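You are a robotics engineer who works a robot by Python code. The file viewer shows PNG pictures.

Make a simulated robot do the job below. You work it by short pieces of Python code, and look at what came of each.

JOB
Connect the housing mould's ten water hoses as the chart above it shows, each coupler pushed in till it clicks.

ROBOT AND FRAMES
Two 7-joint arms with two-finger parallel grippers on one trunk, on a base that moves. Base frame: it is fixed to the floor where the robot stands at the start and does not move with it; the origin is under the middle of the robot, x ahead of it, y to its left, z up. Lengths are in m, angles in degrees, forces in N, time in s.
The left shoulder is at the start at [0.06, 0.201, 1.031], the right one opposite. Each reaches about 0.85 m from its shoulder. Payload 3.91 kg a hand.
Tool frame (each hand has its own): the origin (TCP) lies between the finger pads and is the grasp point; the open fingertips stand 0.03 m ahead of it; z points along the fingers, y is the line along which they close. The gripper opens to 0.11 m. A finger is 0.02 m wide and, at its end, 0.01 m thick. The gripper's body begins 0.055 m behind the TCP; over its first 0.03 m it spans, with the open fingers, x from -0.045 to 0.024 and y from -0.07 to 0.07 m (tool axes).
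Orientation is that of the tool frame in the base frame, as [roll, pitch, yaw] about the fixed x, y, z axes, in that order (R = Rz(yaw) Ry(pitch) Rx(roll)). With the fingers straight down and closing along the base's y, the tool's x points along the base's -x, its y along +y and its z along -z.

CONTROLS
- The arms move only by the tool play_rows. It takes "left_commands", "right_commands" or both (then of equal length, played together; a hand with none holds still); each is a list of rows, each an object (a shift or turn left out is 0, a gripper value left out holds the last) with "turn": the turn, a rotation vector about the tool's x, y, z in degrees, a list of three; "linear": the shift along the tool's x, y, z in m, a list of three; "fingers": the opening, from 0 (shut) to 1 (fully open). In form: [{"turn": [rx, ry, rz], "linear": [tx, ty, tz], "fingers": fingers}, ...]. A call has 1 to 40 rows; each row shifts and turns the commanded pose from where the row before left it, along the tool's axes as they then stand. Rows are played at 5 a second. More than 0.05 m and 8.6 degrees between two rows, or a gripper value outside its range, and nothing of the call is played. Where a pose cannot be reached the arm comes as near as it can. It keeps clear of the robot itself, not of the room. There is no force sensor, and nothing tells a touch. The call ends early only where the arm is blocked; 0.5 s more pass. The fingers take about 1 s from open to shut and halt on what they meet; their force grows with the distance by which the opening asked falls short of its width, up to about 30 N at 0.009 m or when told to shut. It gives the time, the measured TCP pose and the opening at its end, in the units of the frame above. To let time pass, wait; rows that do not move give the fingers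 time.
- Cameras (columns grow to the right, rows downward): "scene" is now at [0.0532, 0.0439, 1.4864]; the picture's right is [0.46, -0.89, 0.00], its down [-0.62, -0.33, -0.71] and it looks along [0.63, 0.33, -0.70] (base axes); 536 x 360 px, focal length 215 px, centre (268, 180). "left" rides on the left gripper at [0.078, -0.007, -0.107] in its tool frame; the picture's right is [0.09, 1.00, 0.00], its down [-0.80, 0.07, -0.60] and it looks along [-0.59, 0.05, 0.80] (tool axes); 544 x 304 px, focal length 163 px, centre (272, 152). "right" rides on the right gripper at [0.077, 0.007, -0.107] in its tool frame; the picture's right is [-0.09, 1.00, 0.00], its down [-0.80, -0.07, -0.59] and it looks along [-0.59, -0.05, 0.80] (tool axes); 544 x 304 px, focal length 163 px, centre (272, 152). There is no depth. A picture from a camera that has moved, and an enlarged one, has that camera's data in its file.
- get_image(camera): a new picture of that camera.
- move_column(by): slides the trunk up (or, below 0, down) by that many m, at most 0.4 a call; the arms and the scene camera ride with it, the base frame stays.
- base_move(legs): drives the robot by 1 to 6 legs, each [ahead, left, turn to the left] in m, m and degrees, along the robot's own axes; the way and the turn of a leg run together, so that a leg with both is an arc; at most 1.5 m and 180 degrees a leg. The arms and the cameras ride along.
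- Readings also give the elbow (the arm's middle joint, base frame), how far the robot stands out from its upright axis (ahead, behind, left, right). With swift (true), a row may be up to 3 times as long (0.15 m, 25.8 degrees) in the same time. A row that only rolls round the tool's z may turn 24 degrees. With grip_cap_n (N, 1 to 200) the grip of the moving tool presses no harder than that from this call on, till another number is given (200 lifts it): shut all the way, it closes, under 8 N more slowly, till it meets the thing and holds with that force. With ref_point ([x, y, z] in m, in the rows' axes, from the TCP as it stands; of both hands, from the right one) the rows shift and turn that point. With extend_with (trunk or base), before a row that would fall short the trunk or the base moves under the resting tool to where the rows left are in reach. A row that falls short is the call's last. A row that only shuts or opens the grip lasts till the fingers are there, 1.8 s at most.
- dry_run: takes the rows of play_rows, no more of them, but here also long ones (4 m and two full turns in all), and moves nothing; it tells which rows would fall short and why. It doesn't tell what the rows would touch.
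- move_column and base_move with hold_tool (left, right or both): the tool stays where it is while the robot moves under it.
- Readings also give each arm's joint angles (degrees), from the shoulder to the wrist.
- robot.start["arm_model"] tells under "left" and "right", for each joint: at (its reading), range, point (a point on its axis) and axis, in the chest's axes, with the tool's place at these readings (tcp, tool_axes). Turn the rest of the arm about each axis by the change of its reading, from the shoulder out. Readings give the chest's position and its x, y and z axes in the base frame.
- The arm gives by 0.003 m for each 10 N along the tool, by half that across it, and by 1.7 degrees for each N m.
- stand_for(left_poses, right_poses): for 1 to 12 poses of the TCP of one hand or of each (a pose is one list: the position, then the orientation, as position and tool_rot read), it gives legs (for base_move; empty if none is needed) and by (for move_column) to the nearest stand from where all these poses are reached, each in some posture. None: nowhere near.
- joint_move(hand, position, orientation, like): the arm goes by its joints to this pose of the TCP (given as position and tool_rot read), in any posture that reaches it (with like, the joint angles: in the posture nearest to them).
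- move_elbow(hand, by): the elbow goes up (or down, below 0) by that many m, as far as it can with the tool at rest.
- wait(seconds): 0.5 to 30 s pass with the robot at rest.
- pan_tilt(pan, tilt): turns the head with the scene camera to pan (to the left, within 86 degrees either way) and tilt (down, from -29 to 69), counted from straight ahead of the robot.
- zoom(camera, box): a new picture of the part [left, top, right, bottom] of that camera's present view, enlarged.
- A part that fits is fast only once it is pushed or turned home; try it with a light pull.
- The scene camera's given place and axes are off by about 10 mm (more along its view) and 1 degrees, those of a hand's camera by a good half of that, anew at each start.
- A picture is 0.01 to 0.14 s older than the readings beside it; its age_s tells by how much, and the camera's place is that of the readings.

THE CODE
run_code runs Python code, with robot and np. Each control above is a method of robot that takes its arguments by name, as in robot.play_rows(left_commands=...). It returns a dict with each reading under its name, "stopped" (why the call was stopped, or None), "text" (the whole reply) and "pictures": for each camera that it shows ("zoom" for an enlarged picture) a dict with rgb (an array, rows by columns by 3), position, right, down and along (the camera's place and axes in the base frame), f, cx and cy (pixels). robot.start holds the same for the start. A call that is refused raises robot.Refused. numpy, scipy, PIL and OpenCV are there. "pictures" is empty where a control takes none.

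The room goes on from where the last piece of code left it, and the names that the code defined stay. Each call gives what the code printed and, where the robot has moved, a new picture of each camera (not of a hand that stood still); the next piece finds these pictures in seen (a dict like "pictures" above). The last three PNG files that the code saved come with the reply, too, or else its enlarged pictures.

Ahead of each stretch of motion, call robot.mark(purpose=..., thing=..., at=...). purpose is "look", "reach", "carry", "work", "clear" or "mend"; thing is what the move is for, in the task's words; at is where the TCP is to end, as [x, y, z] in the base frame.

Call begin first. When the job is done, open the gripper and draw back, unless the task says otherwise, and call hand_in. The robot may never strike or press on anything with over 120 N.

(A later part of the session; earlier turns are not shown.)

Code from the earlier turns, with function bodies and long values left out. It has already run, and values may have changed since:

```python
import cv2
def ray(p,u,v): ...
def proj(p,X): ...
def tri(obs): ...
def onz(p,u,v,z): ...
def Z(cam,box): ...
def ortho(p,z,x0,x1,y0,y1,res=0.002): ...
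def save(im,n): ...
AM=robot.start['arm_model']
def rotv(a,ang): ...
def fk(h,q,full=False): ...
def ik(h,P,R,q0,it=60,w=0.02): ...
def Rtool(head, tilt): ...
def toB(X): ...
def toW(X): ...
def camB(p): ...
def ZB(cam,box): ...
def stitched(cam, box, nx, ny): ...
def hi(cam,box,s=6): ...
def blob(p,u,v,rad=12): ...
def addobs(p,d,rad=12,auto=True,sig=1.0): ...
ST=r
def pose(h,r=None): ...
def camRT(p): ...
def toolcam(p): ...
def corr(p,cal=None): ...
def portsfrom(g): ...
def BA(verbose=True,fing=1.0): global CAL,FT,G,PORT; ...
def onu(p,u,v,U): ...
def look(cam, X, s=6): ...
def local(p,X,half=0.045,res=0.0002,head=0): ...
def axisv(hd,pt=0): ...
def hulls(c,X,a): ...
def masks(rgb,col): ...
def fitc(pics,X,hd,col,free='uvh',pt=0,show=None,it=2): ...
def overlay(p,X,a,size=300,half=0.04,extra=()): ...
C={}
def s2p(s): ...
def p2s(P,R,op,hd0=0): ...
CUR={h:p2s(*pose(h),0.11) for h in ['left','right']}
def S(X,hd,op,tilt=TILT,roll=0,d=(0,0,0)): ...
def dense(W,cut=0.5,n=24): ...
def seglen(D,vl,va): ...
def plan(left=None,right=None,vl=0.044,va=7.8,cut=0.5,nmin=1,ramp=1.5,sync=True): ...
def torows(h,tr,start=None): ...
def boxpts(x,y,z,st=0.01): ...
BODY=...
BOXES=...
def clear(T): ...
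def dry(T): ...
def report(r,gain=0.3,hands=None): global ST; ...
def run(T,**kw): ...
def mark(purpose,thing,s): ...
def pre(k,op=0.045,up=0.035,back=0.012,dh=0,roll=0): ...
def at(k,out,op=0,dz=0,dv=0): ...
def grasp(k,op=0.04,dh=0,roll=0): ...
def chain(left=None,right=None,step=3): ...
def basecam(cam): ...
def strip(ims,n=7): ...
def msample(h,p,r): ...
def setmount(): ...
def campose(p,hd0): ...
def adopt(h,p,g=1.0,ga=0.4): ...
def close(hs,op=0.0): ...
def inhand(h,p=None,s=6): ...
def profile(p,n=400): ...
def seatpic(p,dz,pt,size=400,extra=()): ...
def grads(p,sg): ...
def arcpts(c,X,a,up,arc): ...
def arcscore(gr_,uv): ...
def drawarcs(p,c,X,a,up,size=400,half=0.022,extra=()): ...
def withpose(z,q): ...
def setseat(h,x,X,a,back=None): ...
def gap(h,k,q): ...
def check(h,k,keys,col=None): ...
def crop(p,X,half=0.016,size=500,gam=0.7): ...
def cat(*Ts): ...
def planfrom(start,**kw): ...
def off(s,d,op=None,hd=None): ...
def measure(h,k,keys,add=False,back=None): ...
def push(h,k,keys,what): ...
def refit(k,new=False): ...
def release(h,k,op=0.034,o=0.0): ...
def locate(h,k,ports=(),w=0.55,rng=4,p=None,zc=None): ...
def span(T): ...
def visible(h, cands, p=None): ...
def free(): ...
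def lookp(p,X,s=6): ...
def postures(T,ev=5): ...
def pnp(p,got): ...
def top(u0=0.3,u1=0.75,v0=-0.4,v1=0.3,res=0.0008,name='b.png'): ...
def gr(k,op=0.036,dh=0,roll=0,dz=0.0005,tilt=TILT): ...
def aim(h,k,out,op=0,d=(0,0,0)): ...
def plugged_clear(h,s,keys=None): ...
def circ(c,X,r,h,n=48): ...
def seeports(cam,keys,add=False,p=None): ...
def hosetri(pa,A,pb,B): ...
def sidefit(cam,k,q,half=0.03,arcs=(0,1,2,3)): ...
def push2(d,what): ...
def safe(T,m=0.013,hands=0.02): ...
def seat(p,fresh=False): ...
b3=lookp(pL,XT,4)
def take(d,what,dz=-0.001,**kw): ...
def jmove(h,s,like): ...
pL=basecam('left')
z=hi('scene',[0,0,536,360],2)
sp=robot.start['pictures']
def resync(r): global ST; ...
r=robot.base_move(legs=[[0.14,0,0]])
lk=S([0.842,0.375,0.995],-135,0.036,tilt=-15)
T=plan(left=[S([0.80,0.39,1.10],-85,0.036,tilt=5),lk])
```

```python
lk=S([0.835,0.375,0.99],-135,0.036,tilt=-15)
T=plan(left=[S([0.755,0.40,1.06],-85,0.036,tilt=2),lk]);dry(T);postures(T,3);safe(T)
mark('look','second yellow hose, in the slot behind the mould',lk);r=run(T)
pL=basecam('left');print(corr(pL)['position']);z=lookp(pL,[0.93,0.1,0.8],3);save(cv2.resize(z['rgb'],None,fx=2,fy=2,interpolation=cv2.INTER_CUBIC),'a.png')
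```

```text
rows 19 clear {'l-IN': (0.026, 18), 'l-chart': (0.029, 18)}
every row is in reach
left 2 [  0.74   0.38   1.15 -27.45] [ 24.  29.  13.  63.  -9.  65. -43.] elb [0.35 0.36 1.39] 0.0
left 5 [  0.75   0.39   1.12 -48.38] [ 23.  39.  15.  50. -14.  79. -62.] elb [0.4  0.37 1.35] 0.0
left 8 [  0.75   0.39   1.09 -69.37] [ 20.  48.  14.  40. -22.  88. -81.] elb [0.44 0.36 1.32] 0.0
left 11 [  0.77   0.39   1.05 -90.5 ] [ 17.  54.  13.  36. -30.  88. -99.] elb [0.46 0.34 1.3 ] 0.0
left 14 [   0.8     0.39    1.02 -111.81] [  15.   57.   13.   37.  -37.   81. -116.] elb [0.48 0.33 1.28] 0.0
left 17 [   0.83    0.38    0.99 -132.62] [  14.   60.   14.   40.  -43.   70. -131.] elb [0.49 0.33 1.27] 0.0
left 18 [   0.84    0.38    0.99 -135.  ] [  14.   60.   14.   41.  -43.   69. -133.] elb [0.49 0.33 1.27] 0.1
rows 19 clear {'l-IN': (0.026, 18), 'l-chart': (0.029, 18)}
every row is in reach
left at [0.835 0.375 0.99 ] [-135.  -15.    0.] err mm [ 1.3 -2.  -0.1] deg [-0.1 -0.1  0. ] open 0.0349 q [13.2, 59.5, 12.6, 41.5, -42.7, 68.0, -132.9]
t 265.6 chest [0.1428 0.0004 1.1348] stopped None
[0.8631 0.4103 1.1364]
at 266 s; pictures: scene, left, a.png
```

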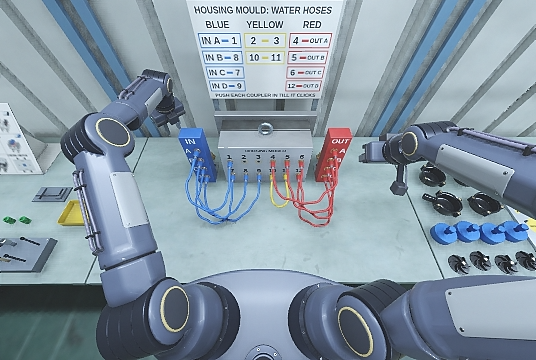

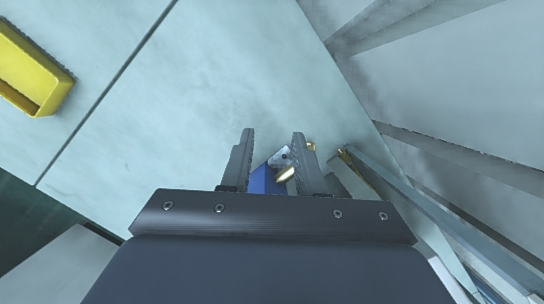

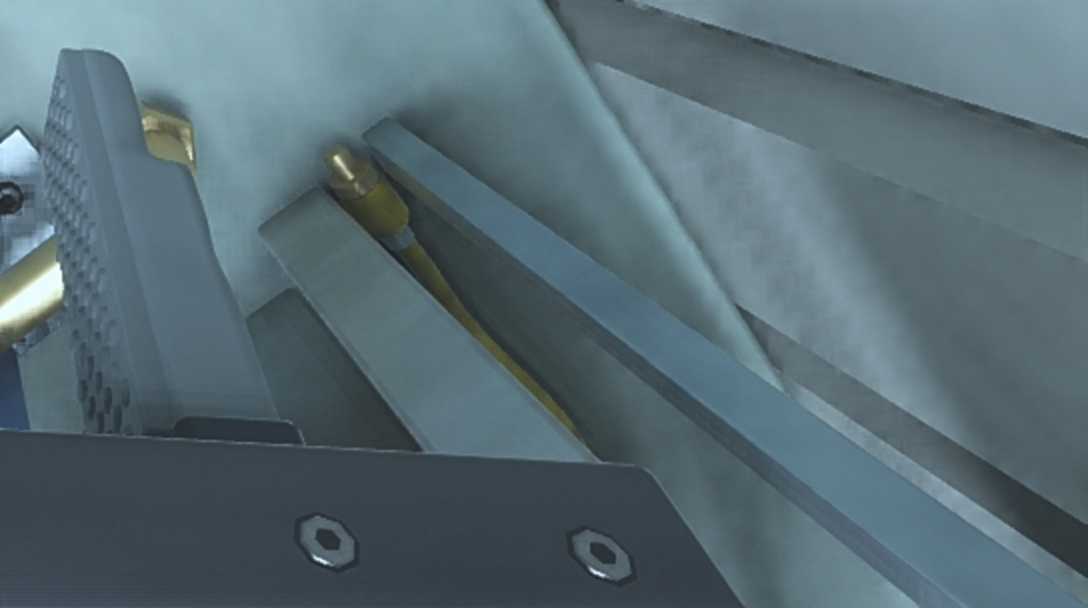

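```python
K1=hi('left',[268,118,420,215],6);save((255*(cv2.resize(K1['rgb'],None,fx=1.2,fy=1.2,interpolation=cv2.INTER_CUBIC)/255.)**0.65).astype(np.uint8),'a.png')
o=ortho(corr(K1),0.8003,0.76,1.02,0.05,0.35,0.0003);save((255*(o/255.)**0.65).astype(np.uint8),'b.png')
c=corr(z)
for nm,uv,zz in [('tip',(334,153),0.8088),('sleeve',(378,208),0.8088),('ferr',(402,242),0.8088),('hose',(470,325),0.8043),('hose2',(580,440),0.8043),('plateF',(258,230),0.8003),('plateB',(322,183),0.8003),('post1',(360,135),0.8003),('post2',(386,117),0.8003),('block',(290,287),0.8003),('edge',(545,0),0.8003),('edge',(780,390),0.8003)]:
    print(nm,onz(c,uv[0]/2,uv[1]/2,zz))
```

```text
tip [0.8991 0.216  0.8088]
sleeve [0.9    0.1865 0.8088]
ferr [0.8996 0.1683 0.8088]
hose [0.9021 0.115  0.8043]
hose2 [0.9102 0.0345 0.8043]
plateF [0.8611 0.203  0.8003]
plateB [0.8902 0.2036 0.8003]
post1 [0.9111 0.2108 0.8003]
post2 [0.922  0.2105 0.8003]
block [0.857  0.1739 0.8003]
edge [0.9872 0.2115 0.8003]
edge [ 0.9862 -0.0028  0.8003]
at 266 s; pictures: a.png, b.png
```

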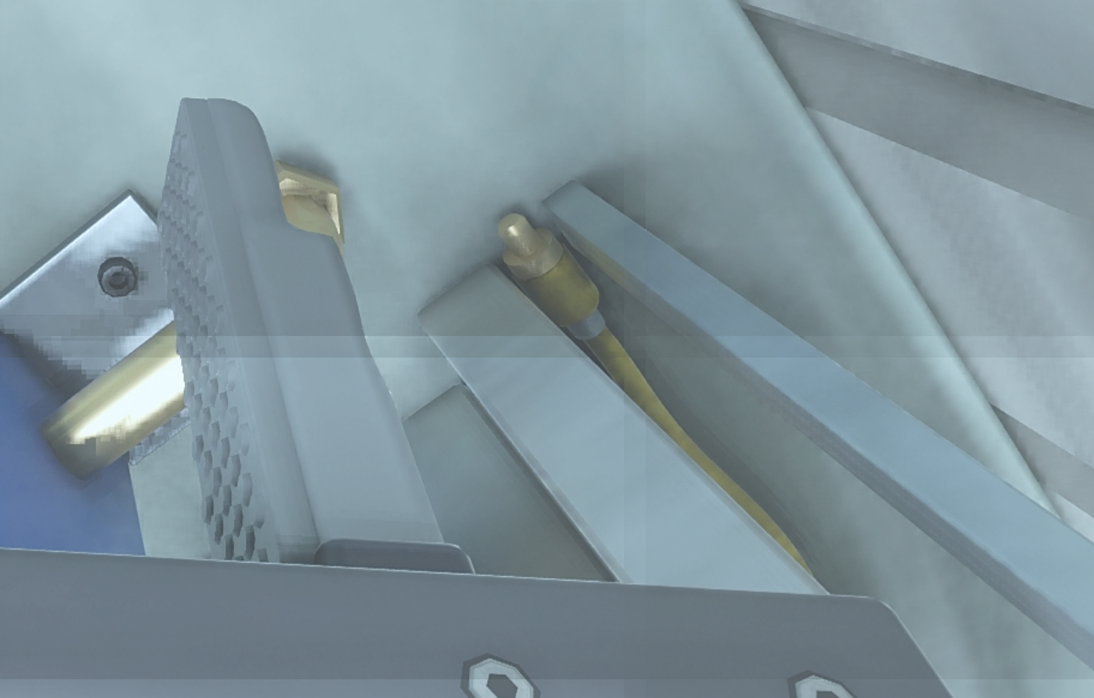

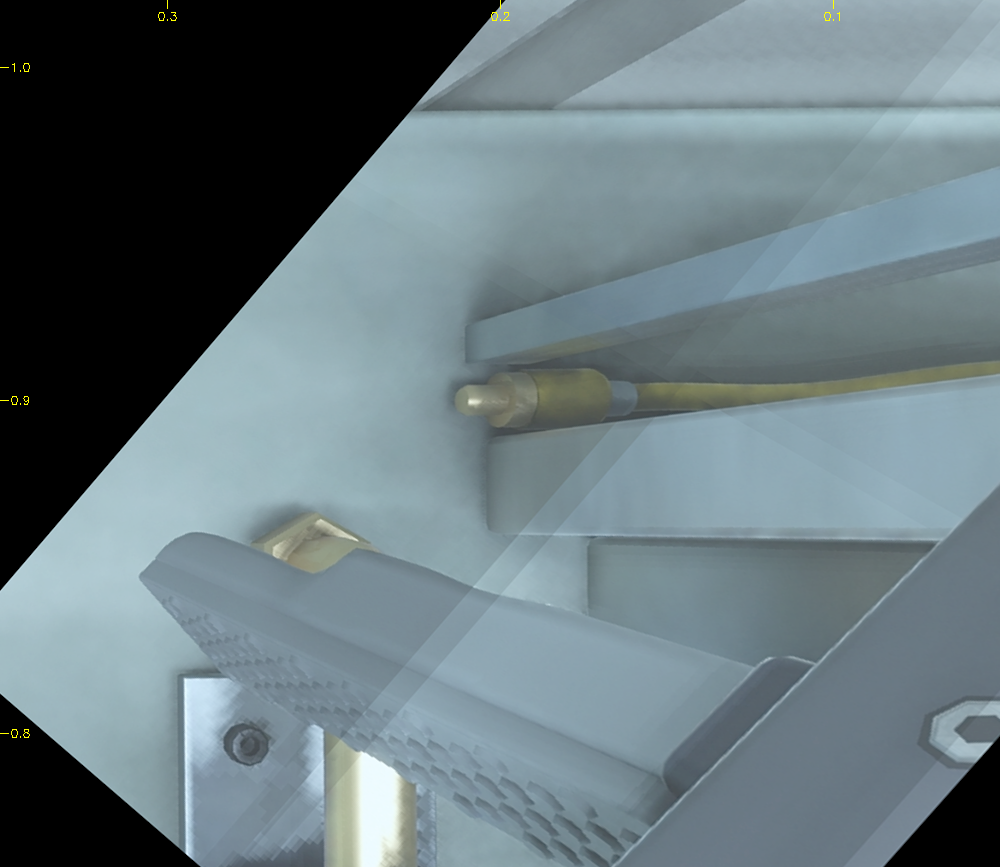

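```python
pS=basecam('scene');print('chest front',onz(corr(pS),268,269,0.985),onz(corr(pS),268,269,0.96))
p0=robot.start['pictures']['right'];p1=robot.start['pictures']['left']
print('base corners (start frame)',tri([(p0,238,33),(p1,178,27)]),tri([(p0,305,24),(p1,243,34)]),[onz(p0,*uv,0.17) for uv in [(222,10),(312,2),(268,35)]])
zk=lookp(pL,[0.9,0.19,0.8088],6);X,hd,_=fitc([zk],[0.90,0.189,0.8088],90,'yellow');print(X,hd)
C['y2']=('yellow',X,hd);save((255*(overlay(zk,X,axisv(hd),500,0.04)/255.)**0.65).astype(np.uint8),'a.png')
def bd(p,a,b):return np.linalg.norm(np.maximum(np.maximum(np.array(a)-p,p-np.array(b)),0),axis=-1)
def armclear(h,q,cz):
    pts=fk(h,q,True)[2]+cz;t=np.linspace(0,1,30)[:,None];L=np.vstack([pts[1]+(pts[3]-pts[1])*t,pts[3]+(pts[5]-pts[3])*t])
    return {k:round(float(bd(L,*BOXES[k]).min()),3) for k in ['IN','mould','table']},pts[3].round(2)
BOXES['mould']=([0.712,-0.17,0.8],[0.86,0.175,1.025]);BOXES['plate']=([0.86,-0.19,0.8],[0.892,0.2035,1.055]);BOXES['chart']=([0.90,-0.21,1.08],[0.925,0.22,1.37]);BOXES['post']=([0.911,0.19,0.8],[0.923,0.2105,1.1]);BOXES['wall']=([0.987,-2,0.8],[1.2,2,2]);BOXES['pipe']=([0.77,0.243,0.8],[0.866,0.271,0.849])
gp=S([0.90,0.2225,0.8083],-90,0.02,tilt=25,roll=3);print(clear({'left':[gp]}))
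P,R=s2p(gp)
for du,dv in [(0.11,0.0),(0.13,0.0),(0.11,0.12),(0.13,0.12),(0.11,0.18),(0.13,0.18),(0.15,0.18)]:
    cz=toB(ST['chest position'])+[du,dv,0]
    for seed in ([13,60,13,41,-43,68,-90],[40,65,55,50,-70,80,-80]):
        q,e=ik('left',P-cz,R,seed,200);print(du,dv,q.round(0),round(e*1000,1),*armclear('left',q,cz))
```

```text
chest front [ 0.3178 -0.0073  0.985 ] [ 0.3231 -0.0074  0.96  ]
base corners (start frame) (array([ 0.2143, -0.1827,  0.2057]), [0.0037715494986926444, 0.003771549498692685]) (array([0.2108, 0.1942, 0.2741]), [0.0016991715637467229, 0.001699171563746707]) [array([ 0.1067, -0.2558,  0.17  ]), array([0.1182, 0.2467, 0.17  ]), array([ 0.2434, -0.0098,  0.17  ])]
[0.9    0.1892 0.8088] 92.46089593150106
{'l-mould': (0.039, 0), 'l-wall': (0.02, 0), 'l-plate': (0.011, 0), 'l-post': (0.004, 0), 'l-pipe': (0.019, 0)}
0.11 0.0 [ 25.  78.  28.  45. -25.  60. -97.] 0.0 {'IN': 0.038, 'mould': 0.146, 'table': 0.214} [0.61 0.36 1.16]
0.11 0.0 [ 34.  87.  62.  45. -62.  70. -86.] 0.0 {'IN': 0.048, 'mould': 0.146, 'table': 0.214} [0.59 0.38 1.09]
0.13 0.0 [ 27.  74.  28.  53. -26.  56. -95.] 0.0 {'IN': 0.045, 'mould': 0.146, 'table': 0.214} [0.62 0.37 1.17]
0.13 0.0 [ 37.  85.  61.  53. -63.  67. -82.] 0.0 {'IN': 0.055, 'mould': 0.146, 'table': 0.214} [0.6  0.4  1.09]
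0.11 0.12 [ 15.  80.  27.  50. -27.  53. -84.] 0.1 {'IN': 0.065, 'mould': 0.146, 'table': 0.214} [0.63 0.42 1.16]
0.11 0.12 [ 25.  89.  60.  50. -65.  64. -72.] 0.1 {'IN': 0.074, 'mould': 0.146, 'table': 0.214} [0.62 0.46 1.09]
0.13 0.12 [ 16.  77.  27.  58. -28.  49. -82.] 0.1 {'IN': 0.072, 'mould': 0.146, 'table': 0.214} [0.65 0.43 1.18]
0.13 0.12 [ 28.  88.  59.  58. -66.  61. -68.] 0.1 {'IN': 0.081, 'mould': 0.146, 'table': 0.214} [0.63 0.47 1.09]
0.11 0.18 [  9.  82.  27.  49. -28.  51. -78.] 0.1 {'IN': 0.074, 'mould': 0.146, 'table': 0.214} [0.64 0.45 1.16]
0.11 0.18 [ 19.  92.  60.  49. -67.  62. -67.] 0.0 {'IN': 0.082, 'mould': 0.146, 'table': 0.214} [0.63 0.48 1.09]
0.13 0.18 [ 10.  79.  27.  56. -29.  47. -76.] 0.2 {'IN': 0.081, 'mould': 0.146, 'table': 0.214} [0.66 0.46 1.17]
0.13 0.18 [ 22.  90.  59.  56. -68.  60. -62.] 0.0 {'IN': 0.089, 'mould': 0.146, 'table': 0.214} [0.65 0.5  1.09]
0.15 0.18 [ 11.  77.  26.  63. -30.  43. -74.] 0.0 {'IN': 0.086, 'mould': 0.146, 'table': 0.214} [0.67 0.47 1.19]
0.15 0.18 [ 24.  88.  58.  63. -69.  57. -58.] 0.0 {'IN': 0.094, 'mould': 0.146, 'table': 0.214} [0.66 0.51 1.1 ]
at 266 s; pictures: a.png
```

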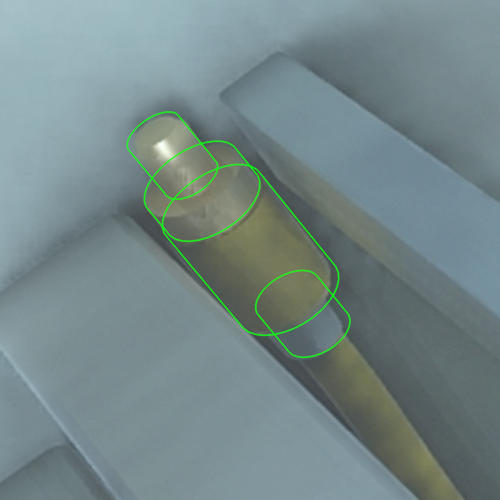

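```python
from PIL import Image
a=robot.get_image(camera='scene')['pictures']['scene']['rgb'];b=robot.get_image(camera='left')['pictures']['left']['rgb']
Image.fromarray(a).resize((1072,720),Image.LANCZOS).save('a.png');Image.fromarray(b).resize((1088,608),Image.LANCZOS).save('b.png')
```

```text
at 266 s; pictures: a.png, b.png
```

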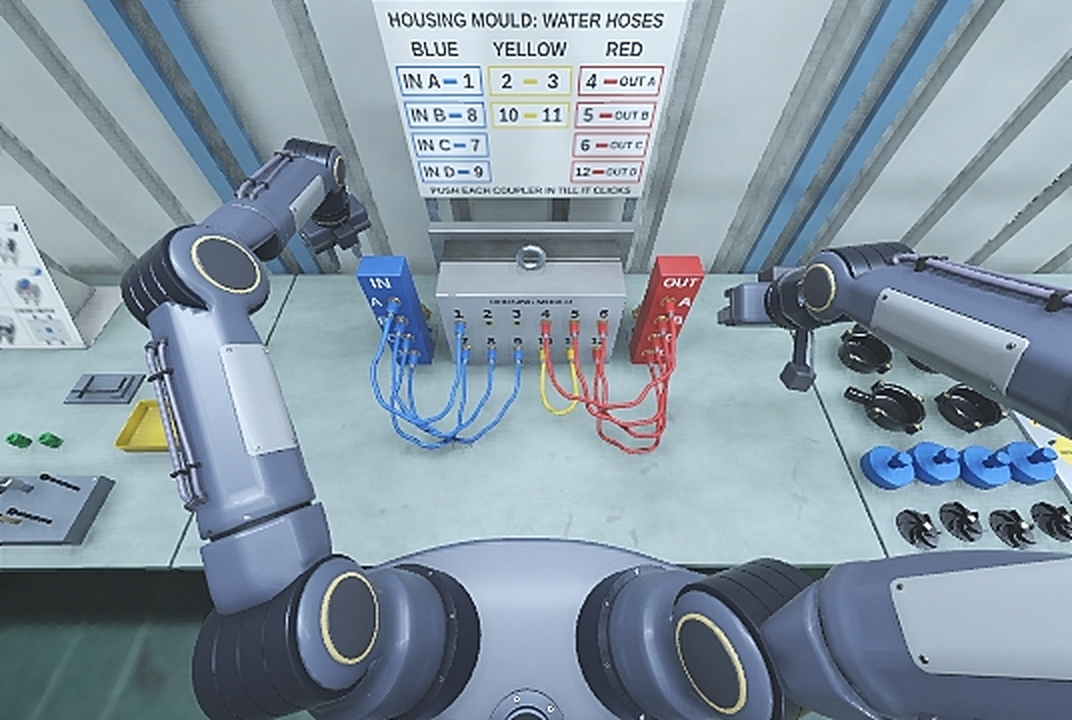

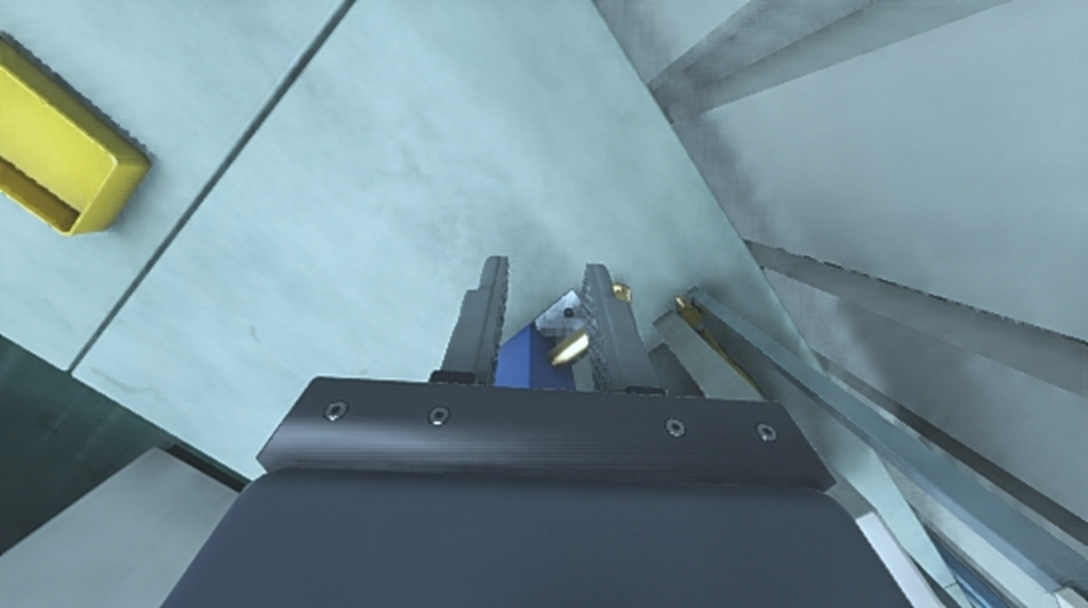

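```python
p=basecam('left');z=lookp(p,C['y2'][1]+[0,0.015,0],6)
im=overlay(z,C['y2'][1],axisv(C['y2'][2]),700,0.06)
save(np.hstack([crop(z,C['y2'][1],0.06,700),im]),'a.png')
print(C['y2'])
gp=S([0.90,0.2225,0.8083],-90,0.02,tilt=25,roll=3)
P,R=s2p(gp);print('TCP',P,'\nR',R.round(2))
cz=toB(ST['chest position']);print(cz,ST['robot x, y, heading'])
print({k:v for k,v in ST.items() if 'stand' in k or 'out' in k})
print(BODY.min(0),BODY.max(0),len(BODY))
for dx,dy,dz in [(0.10,0.15,0),(0.13,0.15,0),(0.13,0.18,0),(0.13,0.18,-0.05),(0.13,0.25,0),(0.1,0.25,0),(0.08,0.3,0),(0.1,0.3,-0.05),(0.13,0.15,-0.1)]:
    c2=cz+[dx,dy,dz]
    for q0 in ([10,79,27,56,-29,47,-76],[22,90,59,56,-68,60,-62]):
        q,e=ik('left',P-c2,R,q0);print((dx,dy,dz),q.round(0),round(e*1000,1),armclear('left',q,c2))
print(AM['left']['range'])
```

```text
('yellow', array([0.9   , 0.1892, 0.8088]), np.float64(92.46089593150106))
TCP [0.8988 0.2318 0.8311] 
R [[ 0.02  1.    0.05]
 [ 0.91  0.   -0.42]
 [-0.42  0.05 -0.91]]
[0.1428 0.0004 1.1348] [0.164, 0.3395, 13.4]
{"left joints allow a turn about the tool's z of": [40.0, -320.0], 'stands out': [0.739, 0.287, 0.425, 0.382]}
[-0.05 -0.07 -0.25] [ 0.105  0.07  -0.055] 1102
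(0.1, 0.15, 0) [ 11.  83.  28.  45. -28.  54. -82.] 0.0 ({'IN': 0.067, 'mould': 0.146, 'table': 0.214}, array([0.63, 0.43, 1.15]))
(0.1, 0.15, 0) [ 20.  92.  61.  45. -66.  64. -71.] 0.0 ({'IN': 0.074, 'mould': 0.146, 'table': 0.214}, array([0.62, 0.46, 1.09]))
(0.13, 0.15, 0) [ 13.  78.  27.  57. -29.  48. -79.] 0.0 ({'IN': 0.077, 'mould': 0.146, 'table': 0.214}, array([0.65, 0.45, 1.18]))
(0.13, 0.15, 0) [ 25.  89.  59.  57. -68.  61. -65.] 0.0 ({'IN': 0.085, 'mould': 0.146, 'table': 0.214}, array([0.64, 0.49, 1.09]))
(0.13, 0.18, 0) [ 10.  79.  27.  56. -29.  47. -76.] 0.1 ({'IN': 0.081, 'mould': 0.146, 'table': 0.214}, array([0.66, 0.46, 1.17]))
(0.13, 0.18, 0) [ 22.  90.  59.  56. -68.  60. -62.] 0.0 ({'IN': 0.089, 'mould': 0.146, 'table': 0.214}, array([0.65, 0.5 , 1.09]))
(0.13, 0.18, -0.05) [  9.  73.  28.  59. -28.  50. -74.] 0.1 ({'IN': 0.081, 'mould': 0.146, 'table': 0.214}, array([0.65, 0.46, 1.16]))
(0.13, 0.18, -0.05) [ 21.  85.  61.  59. -67.  63. -60.] 0.1 ({'IN': 0.09, 'mould': 0.146, 'table': 0.214}, array([0.65, 0.51, 1.07]))
(0.13, 0.25, 0) [  2.  83.  26.  52. -29.  47. -70.] 0.0 ({'IN': 0.088, 'mould': 0.146, 'table': 0.214}, array([0.67, 0.48, 1.17]))
(0.13, 0.25, 0) [ 13.  93.  59.  52. -69.  59. -57.] 0.0 ({'IN': 0.095, 'mould': 0.146, 'table': 0.214}, array([0.66, 0.52, 1.09]))
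(0.1, 0.25, 0) [  1.  88.  27.  39. -28.  54. -75.] 0.1 ({'IN': 0.078, 'mould': 0.146, 'table': 0.214}, array([0.64, 0.46, 1.14]))
(0.1, 0.25, 0) [  8.  96.  61.  39. -67.  63. -65.] 0.1 ({'IN': 0.084, 'mould': 0.146, 'table': 0.214}, array([0.63, 0.49, 1.08]))
(0.08, 0.3, 0) [ -9. 100.  29.  14. -27.  64. -77.] 0.1 ({'IN': 0.066, 'mould': 0.146, 'table': 0.214}, array([0.61, 0.43, 1.1 ]))
(0.08, 0.3, 0) [ -6. 103.  64.  14. -64.  67. -73.] 0.1 ({'IN': 0.069, 'mould': 0.146, 'table': 0.214}, array([0.61, 0.44, 1.08]))
(0.1, 0.3, -0.05) [ -6.  87.  28.  36. -27.  57. -69.] 0.2 ({'IN': 0.082, 'mould': 0.146, 'table': 0.214}, array([0.64, 0.47, 1.12]))
(0.1, 0.3, -0.05) [  1.  94.  62.  36. -66.  66. -60.] 0.0 ({'IN': 0.088, 'mould': 0.146, 'table': 0.214}, array([0.64, 0.5 , 1.06]))
(0.13, 0.15, -0.1) [ 11.  67.  29.  62. -27.  55. -75.] 0.0 ({'IN': 0.076, 'mould': 0.146, 'table': 0.214}, array([0.64, 0.45, 1.14]))
(0.13, 0.15, -0.1) [ 24.  79.  63.  62. -64.  68. -60.] 0.0 ({'IN': 0.087, 'mould': 0.146, 'table': 0.214}, array([0.64, 0.5 , 1.05]))
[[-129.0, 129.0], [-84.0, 118.0], [-147.0, 147.0], [2.0, 152.0], [-164.0, 164.0], [-115.0, 115.0], [-172.0, 172.0]]
at 266 s; pictures: a.png
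```

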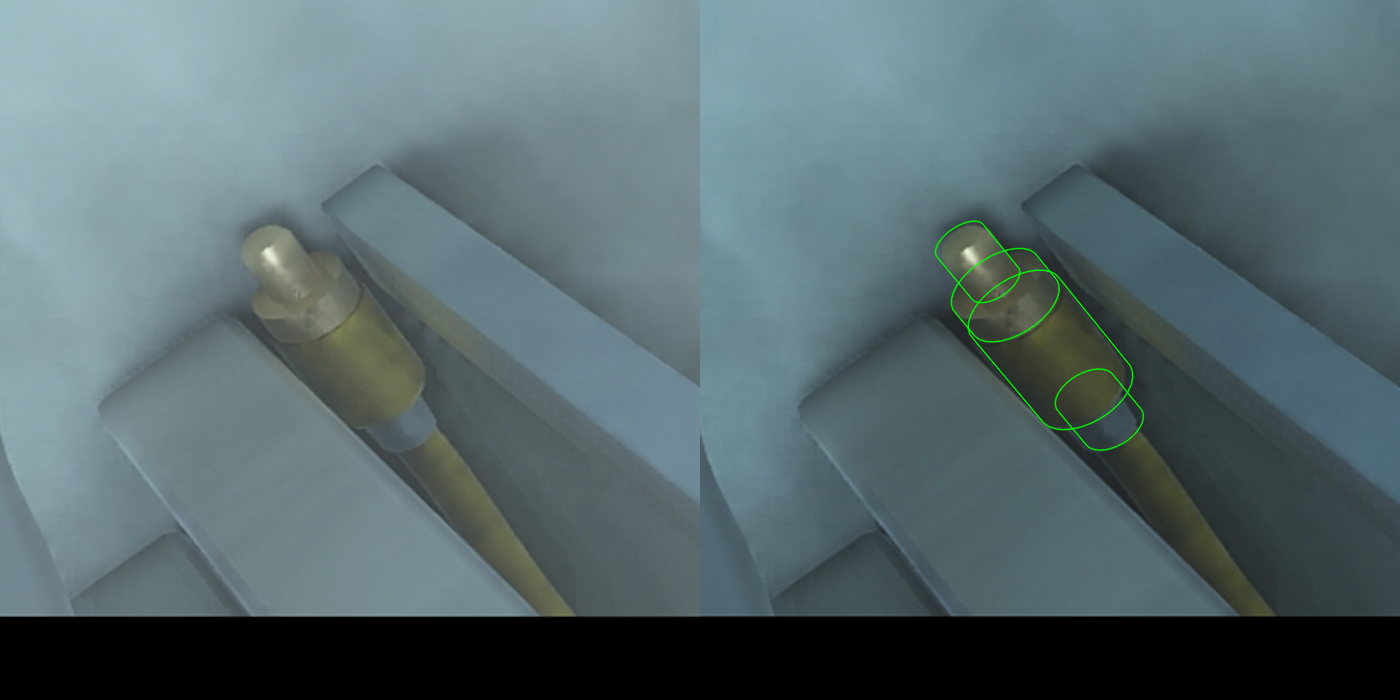

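```python
def ispic(v):return isinstance(v,dict) and 'rgb' in v and 'position' in v
for k,v in list(globals().items()):
    if ispic(v):print(k,v.get('cam'),np.round(v['position'],2),np.round(v['along'],2),v['rgb'].shape,round(v['f']))
    elif isinstance(v,(dict,list)) and len(v)<60:
        it=v.items() if isinstance(v,dict) else enumerate(v)
        for kk,vv in it:
            if ispic(vv) and k not in('SCN',):print(k,kk,np.round(vv['position'],2),np.round(vv['along'],2),vv['rgb'].shape,round(vv['f']))
print(robot.start['text'][:3000])
import os;print(os.listdir('.'))
```

```text
seen scene [0.21 0.35 1.58] [ 0.56  0.13 -0.82] (360, 536, 3) 215
seen right [0.54 0.13 1.17] [ 0.92  0.17 -0.37] (304, 544, 3) 163
seen left [0.77 0.9  1.14] [-0.15 -0.34 -0.93] (304, 544, 3) 163
s1 None [0.05 0.04 1.49] [ 0.63  0.33 -0.7 ] (360, 536, 3) 719
l1 None [0.18 0.35 1.37] [ 0.59  0.05 -0.8 ] (304, 544, 3) 354
r1 None [0.23 0.02 1.38] [ 0.59 -0.05 -0.81] (304, 544, 3) 248
r2 None [0.23 0.02 1.38] [ 0.59 -0.05 -0.81] (304, 544, 3) 413
sA None [0.05 0.04 1.49] [ 0.63  0.33 -0.7 ] (360, 536, 3) 320
lA None [0.18 0.35 1.37] [ 0.59  0.05 -0.8 ] (304, 544, 3) 234
z left [0.86 0.41 1.14] [-0.22 -0.29 -0.93] (304, 544, 3) 978
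sB None [0.08 0.32 1.48] [ 0.65  0.15 -0.74] (360, 536, 3) 384
sC None [0.08 0.32 1.48] [ 0.65  0.15 -0.74] (360, 536, 3) 909
lB None [0.12 0.69 1.37] [ 0.56  0.19 -0.8 ] (304, 544, 3) 584
pr scene [-0.02 -0.1   1.51] [ 0.06 -0.86 -0.5 ] (720, 1072, 3) 429
pl scene [-0.02  0.1   1.5 ] [ 0.06  0.82 -0.57] (720, 1072, 3) 429
s3 None [0.06 0.   1.48] [ 0.64 -0.   -0.77] (360, 536, 3) 384
r3 None [0.23 0.02 1.38] [ 0.59 -0.05 -0.81] (304, 544, 3) 296
l3 None [0.19 0.35 1.37] [ 0.59  0.05 -0.8 ] (304, 544, 3) 286
S0 scene [0.06 0.   1.48] [ 0.64 -0.   -0.77] (444, 1080, 3) 1288
R0 right [0.23 0.02 1.38] [ 0.59 -0.05 -0.81] (330, 990, 3) 979
L0 left [0.19 0.35 1.37] [ 0.59  0.05 -0.8 ] (425, 1100, 3) 816
FL left [0.19 0.35 1.37] [ 0.59  0.05 -0.8 ] (475, 1050, 3) 816
FR right [0.23 0.02 1.38] [ 0.59 -0.05 -0.81] (475, 1050, 3) 816
p left [0.86 0.41 1.14] [-0.22 -0.29 -0.93] (304, 544, 3) 163
p0 None [0.23 0.02 1.38] [ 0.59 -0.05 -0.81] (304, 544, 3) 163
c left [0.86 0.41 1.14] [-0.22 -0.3  -0.93] (304, 544, 3) 490
pL left [0.86 0.41 1.14] [-0.22 -0.29 -0.93] (304, 544, 3) 163
pR right [ 0.62 -0.3   0.92] [ 0.42 -0.8  -0.43] (304, 544, 3) 163
pS scene [0.2  0.   1.58] [ 0.57  0.   -0.82] (360, 536, 3) 215
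NEAR r3L [0.53 0.06 0.92] [-0.18  0.91 -0.36] (304, 544, 3) 816
NEAR b2L [0.53 0.06 0.92] [-0.18  0.91 -0.36] (304, 544, 3) 490
NEAR r2L [0.53 0.06 0.92] [-0.18  0.91 -0.36] (304, 544, 3) 816
NEAR r3R [ 0.55 -0.11  0.93] [ 0.06 -0.93 -0.36] (304, 544, 3) 816
NEAR yL [ 0.55 -0.11  0.93] [ 0.06 -0.93 -0.36] (304, 544, 3) 490
NEAR b2R [ 0.55 -0.11  0.93] [ 0.06 -0.93 -0.36] (304, 544, 3) 816
NEAR b3R [ 0.55 -0.11  0.93] [ 0.06 -0.93 -0.36] (304, 544, 3) 816
p1 None [0.18 0.35 1.37] [ 0.59  0.05 -0.8 ] (304, 544, 3) 163
HL left [0.54 0.24 1.08] [ 0.93  0.06 -0.36] (304, 544, 3) 978
HR right [0.53 0.14 1.02] [ 0.91 -0.04 -0.41] (304, 544, 3) 980
REF left [0.53 0.07 0.88] [-0.17  0.92 -0.36] (304, 544, 3) 653
REF right [ 0.55 -0.12  0.88] [ 0.06 -0.93 -0.37] (304, 544, 3) 653
qL left [0.47 0.39 1.14] [ 0.92 -0.15 -0.37] (304, 544, 3) 163
qR right [0.53 0.14 1.02] [ 0.91 -0.04 -0.41] (304, 544, 3) 163
sv left [0.47 0.39 1.14] [ 0.92 -0.15 -0.37] (304, 544, 3) 978
cs left [0.46 0.39 1.14] [ 0.92 -0.14 -0.36] (304, 544, 3) 978
ss scene [ 0.06 -0.    1.48] [ 0.64 -0.   -0.77] (360, 536, 3) 1288
H0 right [ 0.56 -0.24  0.92] [ 0.92 -0.04 -0.39] (304, 544, 3) 980
H1 right [ 0.57 -0.24  0.92] [ 0.92 -0.04 -0.39] (304, 544, 3) 980
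H2 right [ 0.57 -0.24  0.92] [ 0.92 -0.05 -0.39] (304, 544, 3) 980
H3 right [ 0.57 -0.24  0.92] [ 0.93 -0.04 -0.38] (304, 544, 3) 980
H right [0.56 0.22 1.02] [ 0.93  0.14 -0.33] (304, 544, 3) 980
TS scene [ 0.06 -0.    1.48] [ 0.64  0.   -0.77] (360, 536, 3) 1644
a2 scene [0.06 0.   1.48] [ 0.64  0.   -0.77] (360, 536, 3) 1287
b2 left [0.09 0.51 0.89] [ 0.77 -0.32 -0.56] (304, 544, 3) 978
b3 left [0.37 0.19 0.96] [-0.59 -0.25 -0.77] (304, 544, 3) 653
sp scene [0.05 0.04 1.49] [ 0.63  0.33 -0.7 ] (360, 536, 3) 215
sp right [0.23 0.02 1.38] [ 0.59 -0.05 -0.81] (304, 544, 3) 163
sp left [0.18 0.35 1.37] [ 0.59  0.05 -0.8 ] (304, 544, 3) 163
K1 left [0.86 0.41 1.14] [-0.22 -0.29 -0.93] (582, 912, 3) 979
zk left [0.86 0.41 1.14] [-0.22 -0.29 -0.93] (304, 544, 3) 978
clock: 0.0
left_position: [0.2621, 0.3605, 1.2651]
left_tool_rot: [-180.0, -0.1, 180.0]
left_opening: 0.1102
left_joint angles: [39.3, -15.6, 25.3, 76.9, -13.8, 111.5, -20.3]
left_elbow: [-0.0102, 0.2609, 1.3551]
right_position: [0.3093, 0.0082, 1.2748]
right_tool_rot: [-180.0, -0.1, -179.9]
right_opening: 0.1099
right_joint angles: [-40.3, 21.8, 22.8, 63.0, -18.9, 114.0, 57.8]
right_elbow: [0.1548, -0.2318, 1.3562]
trunk travel left (down, up): [-0.475, 0.115]
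robot x, y, heading: [0.0008, 0.002, 0.0]
stands out: [0.36, 0.287, 0.43, 0.311]
chest position: [0.0006, 0.0006, 1.0304]
chest axes: [[1.0, 0.0, -0.0009], [0.0, 1.0, -0.0006], [0.0009, 0.0006, 1.0]]
head pan, tilt: [27.7, 44.5]
['o3.png', 'now.json', '.link', '.new', 'a.png', '.mark', 'c.png', '.shown', 'o1.png', 'printed.txt', 'o2.png', 'pics', 'seat.png', 'b.png']
at 266 s; pictures: none, as the robot has not moved
```

```python
g=lambda im:(255*(im/255.)**0.7).astype(np.uint8)
save(cv2.resize(g(b3['rgb']),None,fx=2,fy=2,interpolation=cv2.INTER_CUBIC),'a.png')
print({k:b3[k] for k in b3 if k!='rgb'})
pl_=basecam('left');c=corr(pl_)
for uv in [(82,224),(0,278),(122,243),(36,187),(0,155),(120,238)]:
    o,d=ray(c,*uv);print(uv,d.round(3),[onz(c,*uv,z).round(2) for z in (0.8,0.35,0.25,0.0)])
zz=ZB('left',[0,170,200,304]);save(cv2.resize(g(zz['rgb']),None,fx=2,fy=2,interpolation=cv2.INTER_CUBIC),'b.png')
print(ST['text'])
```

```text
{'position': array([0.3692, 0.1893, 0.9641]), 'right': array([ 0.3937, -0.9193, -0.0061]), 'down': array([-0.7049, -0.306 ,  0.6399]), 'along': array([-0.5901, -0.2476, -0.7684]), 'f': 652.6, 'cx': 273.2, 'cy': 270.4, 'age_s': 0.021, 'cam': 'left'}
(82, 224) [-0.863  0.091 -0.497] [array([0.28, 0.47, 0.8 ]), array([-0.5 ,  0.55,  0.35]), array([-0.67,  0.57,  0.25]), array([-1.11,  0.62,  0.  ])]
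(0, 278) [-0.938  0.114 -0.327] [array([-0.1 ,  0.53,  0.8 ]), array([-1.39,  0.68,  0.35]), array([-1.68,  0.72,  0.25]), array([-2.39,  0.81,  0.  ])]
(122, 243) [-0.859 -0.065 -0.507] [array([0.29, 0.37, 0.8 ]), array([-0.47,  0.31,  0.35]), array([-0.64,  0.3 ,  0.25]), array([-1.06,  0.27,  0.  ])]
(36, 187) [-0.821  0.275 -0.5  ] [array([0.31, 0.6 , 0.8 ]), array([-0.43,  0.84,  0.35]), array([-0.59,  0.9 ,  0.25]), array([-1.  ,  1.04,  0.  ])]
(0, 155) [-0.774  0.395 -0.496] [array([0.34, 0.68, 0.8 ]), array([-0.36,  1.04,  0.35]), array([-0.52,  1.12,  0.25]), array([-0.91,  1.32,  0.  ])]
(120, 238) [-0.855 -0.045 -0.517] [array([0.31, 0.38, 0.8 ]), array([-0.44,  0.34,  0.35]), array([-0.6 ,  0.33,  0.25]), array([-1.02,  0.31,  0.  ])]
clock: 265.6
left_position: [0.7474, 0.8559, 1.0133]
left_tool_rot: [180.0, -15.1, 58.2]
left_opening: 0.0349
left_joint angles: [13.2, 59.5, 12.6, 41.5, -42.7, 68.0, -132.9]
left_elbow: [0.4188, 0.7348, 1.2752]
right_position: [0.6582, 0.1525, 1.125]
right_tool_rot: [179.8, 32.2, -166.5]
right_opening: 0.0363
right_joint angles: [-16.8, -0.8, -24.3, 119.5, -27.2, 28.4, 6.8]
right_elbow: [0.2937, 0.0427, 1.4558]
left joints allow a turn about the tool's z of: [40.0, -320.0]
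trunk travel left (down, up): [-0.58, 0.01]
robot x, y, heading: [0.164, 0.3395, 13.4]
stands out: [0.739, 0.287, 0.425, 0.382]
chest position: [0.1626, 0.3397, 1.1348]
chest axes: [[0.9725, 0.233, -0.0021], [-0.233, 0.9725, -0.0001], [0.002, 0.0006, 1.0]]
head pan, tilt: [-0.1, 54.9]
at 266 s; pictures: a.png, b.png
```

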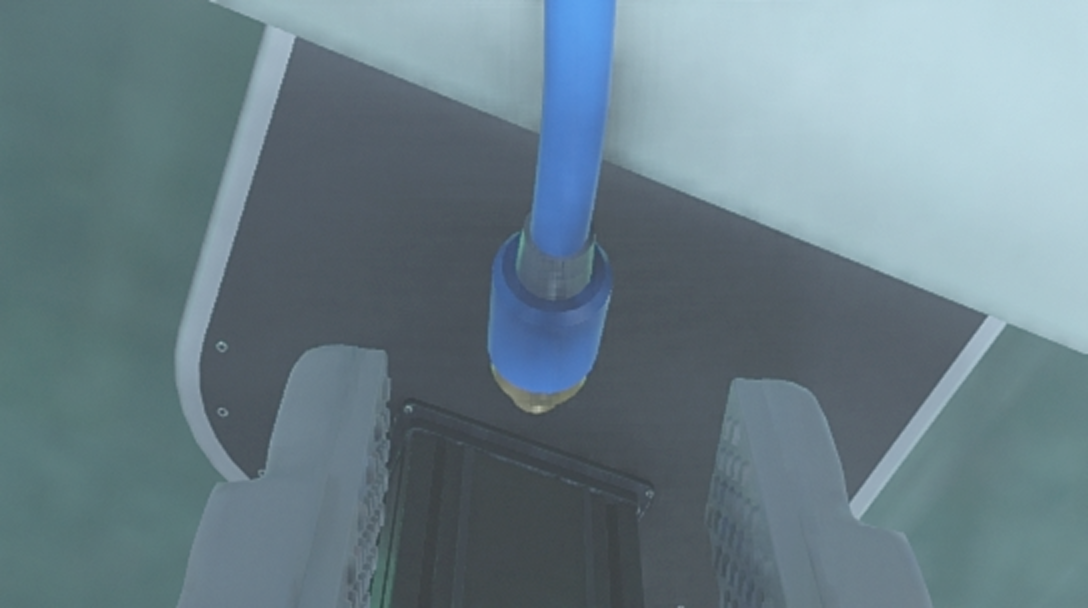

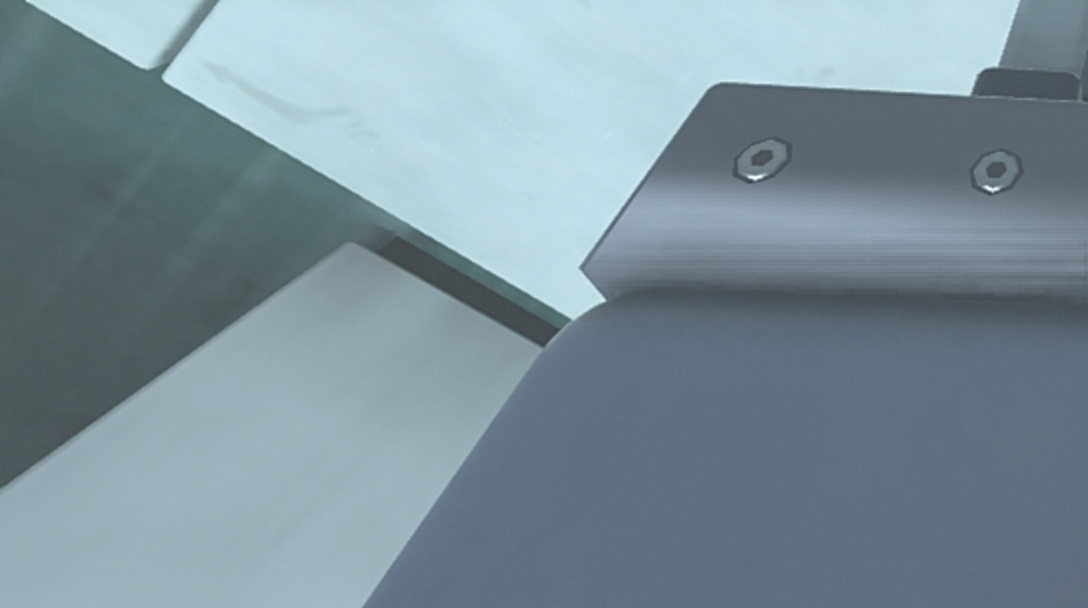

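```python
c=corr(b3)
for z in (0.2,0.25,0.3,0.35):
    print(z,[onz(c,u,v,z).round(3) for u,v in [(204,201),(327,245),(207,215),(318,253),(88,185),(134,14),(502,163),(430,257),(120,238)]])
# column's front-left vertical edge
print(ray(c,207,215)[1],ray(c,195,300)[1])
for a,b in [((207,215),(196,300)),((318,253),(323,300))]:
    print(np.cross(ray(c,*a)[1],ray(c,*b)[1]))
```

```text
0.2 [array([-0.139,  0.081,  0.2  ]), array([-0.141, -0.112,  0.2  ]), array([-0.16 ,  0.069,  0.2  ]), array([-0.159, -0.106,  0.2  ]), array([-0.178,  0.237,  0.2  ]), array([0.073, 0.241, 0.2  ]), array([ 0.077, -0.265,  0.2  ]), array([-0.1  , -0.263,  0.2  ]), array([-0.25 ,  0.173,  0.2  ])]
0.25 [array([-0.105,  0.088,  0.25 ]), array([-0.107, -0.092,  0.25 ]), array([-0.125,  0.077,  0.25 ]), array([-0.124, -0.087,  0.25 ]), array([-0.142,  0.234,  0.25 ]), array([0.092, 0.237, 0.25 ]), array([ 0.097, -0.235,  0.25 ]), array([-0.068, -0.234,  0.25 ]), array([-0.209,  0.174,  0.25 ])]
0.3 [array([-0.072,  0.096,  0.3  ]), array([-0.073, -0.072,  0.3  ]), array([-0.09 ,  0.085,  0.3  ]), array([-0.09 , -0.067,  0.3  ]), array([-0.105,  0.231,  0.3  ]), array([0.112, 0.234, 0.3  ]), array([ 0.116, -0.205,  0.3  ]), array([-0.037, -0.204,  0.3  ]), array([-0.168,  0.175,  0.3  ])]
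0.35 [array([-0.038,  0.103,  0.35 ]), array([-0.039, -0.052,  0.35 ]), array([-0.055,  0.093,  0.35 ]), array([-0.055, -0.047,  0.35 ]), array([-0.069,  0.228,  0.35 ]), array([0.132, 0.231, 0.35 ]), array([ 0.136, -0.175,  0.35 ]), array([-0.006, -0.174,  0.35 ]), array([-0.127,  0.177,  0.35 ])]
[-0.5687 -0.131  -0.8121] [-0.6668 -0.1537 -0.7292]
[-0.0304  0.1264  0.0009]
[-0.0366  0.0621  0.0013]
at 266 s; pictures: none, as the robot has not moved
```

```python
gp=S([0.90,0.2225,0.8083],-90,0.02,tilt=25,roll=3)
mark('reach','yellow hose 2-3 (behind the mould)',gp)
r=robot.base_move(legs=[[0.13,0.18,0]],hold_tool='both')
print(r['text'][:1500]);resync(r)
```

```text
clock: 270.6
left_position: [0.7462, 0.8554, 1.0157]
left_tool_rot: [-180.0, -15.1, 58.4]
left_opening: 0.0349
left_joint angles: [-2.4, 42.2, 10.5, 87.7, -49.4, 55.7, -96.4]
left_elbow: [0.4598, 0.8847, 1.3748]
right_position: [0.6581, 0.1506, 1.1255]
right_tool_rot: [179.8, 32.3, -166.5]
right_opening: 0.0363
right_joint angles: [-16.0, -20.4, -56.3, 114.7, -11.0, 40.5, -44.1]
right_elbow: [0.2739, 0.2024, 1.4247]
trunk travel left (down, up): [-0.58, 0.01]
robot x, y, heading: [0.2457, 0.5436, 13.6]
stands out: [0.608, 0.287, 0.349, 0.538]
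chest position: [0.2474, 0.5434, 1.136]
chest axes: [[0.9723, 0.2337, -0.0013], [-0.2337, 0.9723, 0.0007], [0.0014, -0.0004, 1.0]]
head pan, tilt: [-0.1, 54.9]
None chest [0.2723 0.1791 1.136 ] [0.2457, 0.5436, 13.6] [-0.58, 0.01] {'left': array([   0.835,    0.373,    0.992, -134.95 ,  -15.1  ,    0.   ,    0.036]), 'right': array([ 0.593, -0.298,  1.104,  0.257, 32.3  ,  0.169,  0.036])}
at 271 s; pictures: scene
```

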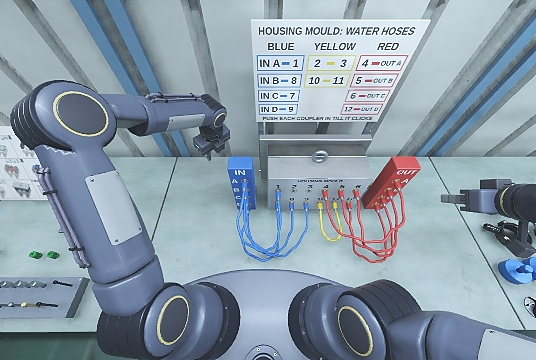

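```python
pp=S([0.895,0.262,0.838],-90,0.022,tilt=25,roll=3)
T=plan(left=[S([0.87,0.33,0.91],-100,0.028,tilt=15,roll=2),pp])
dry(T);postures(T,2)
cz=toB(ST['chest position']);q=np.array(ST['left_joint angles'])
for s in list(T['left'])+[gp]:
    P,R=s2p(s);q,e=ik('left',P-cz,R,q,30);print(armclear('left',q,cz),end=' ')
zs=ZB('scene',[120,70,330,215]);save(cv2.resize(zs['rgb'],None,fx=2,fy=2,interpolation=cv2.INTER_CUBIC),'a.png')
```

```text
rows 10 clear {'l-IN': (0.027, 0), 'l-wall': (0.025, 9), 'l-post': (0.043, 9)}
every row is in reach
left 1 [   0.84    0.36    0.98 -128.06] [ -0.  46.  12.  82. -43.  59. -96.] elb [0.58 0.46 1.36] 0.0
left 3 [   0.85    0.35    0.95 -116.98] [  3.  52.  14.  74. -35.  61. -93.] elb [0.6  0.47 1.33] 0.0
left 5 [   0.87    0.33    0.92 -105.89] [  7.  58.  16.  68. -27.  60. -89.] elb [0.61 0.48 1.29] 0.0
left 7 [  0.88   0.3    0.87 -95.12] [ 10.  65.  19.  64. -21.  53. -85.] elb [0.63 0.48 1.25] 0.0
left 9 [  0.9    0.26   0.84 -90.  ] [ 11.  72.  20.  61. -19.  47. -83.] elb [0.65 0.47 1.21] 0.0
({'IN': 0.145, 'mould': 0.243, 'table': 0.334}, array([0.56, 0.46, 1.37])) ({'IN': 0.143, 'mould': 0.239, 'table': 0.334}, array([0.58, 0.46, 1.36])) ({'IN': 0.143, 'mould': 0.237, 'table': 0.334}, array([0.59, 0.46, 1.34])) ({'IN': 0.145, 'mould': 0.236, 'table': 0.334}, array([0.6 , 0.47, 1.33])) ({'IN': 0.145, 'mould': 0.234, 'table': 0.334}, array([0.61, 0.47, 1.31])) ({'IN': 0.144, 'mould': 0.232, 'table': 0.334}, array([0.61, 0.48, 1.29])) ({'IN': 0.138, 'mould': 0.226, 'table': 0.321}, array([0.62, 0.48, 1.27])) ({'IN': 0.126, 'mould': 0.211, 'table': 0.288}, array([0.63, 0.48, 1.25])) ({'IN': 0.112, 'mould': 0.192, 'table': 0.256}, array([0.64, 0.47, 1.22])) ({'IN': 0.107, 'mould': 0.186, 'table': 0.244}, array([0.65, 0.47, 1.21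])) ({'IN': 0.076, 'mould': 0.146, 'table': 0.214}, array([0.66, 0.44, 1.19]))
at 271 s; pictures: scene, a.png
```

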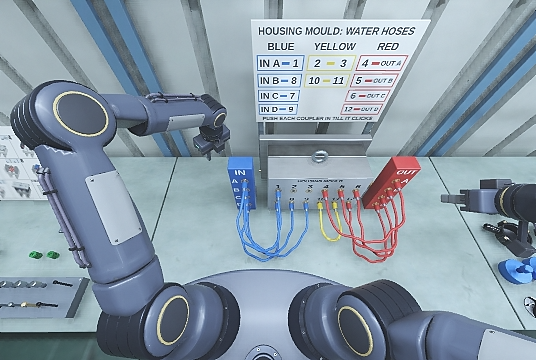

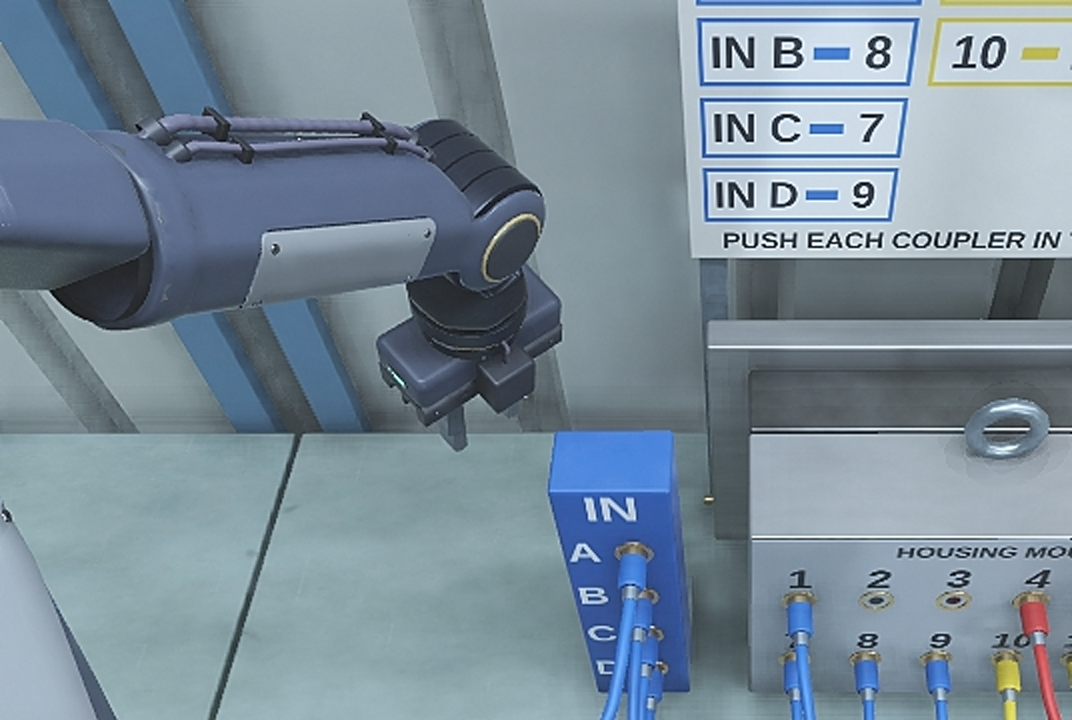

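```python
ps=basecam('scene');P,R=s2p(CUR['left'])
zs=lookp(ps,P+R@[0,0,-0.09],5);c=corr(zs);im=cv2.resize(g(zs['rgb']),None,fx=2,fy=2,interpolation=cv2.INTER_CUBIC)
def line(a,b,col):cv2.line(im,tuple(np.round(proj(c,P+R@np.array(a))*2).astype(int).tolist()),tuple(np.round(proj(c,P+R@np.array(b))*2).astype(int).tolist()),col,1,cv2.LINE_AA)
for z,col in [(-0.055,(0,255,0)),(-0.085,(255,255,0)),(-0.12,(255,0,0))]:
    q=[(-0.045,-0.07,z),(0.024,-0.07,z),(0.024,0.07,z),(-0.045,0.07,z)]
    for i in range(4):line(q[i],q[(i+1)%4],col)
save(im,'a.png')
zn=lookp(ps,C['y2'][1]+[0,0.02,0],6);save(np.hstack([crop(zn,C['y2'][1]+[0,0.02,0],0.04,500),overlay(zn,C['y2'][1],axisv(C['y2'][2]),500,0.04)]),'b.png')
```

```text
at 271 s; pictures: a.png, b.png
```

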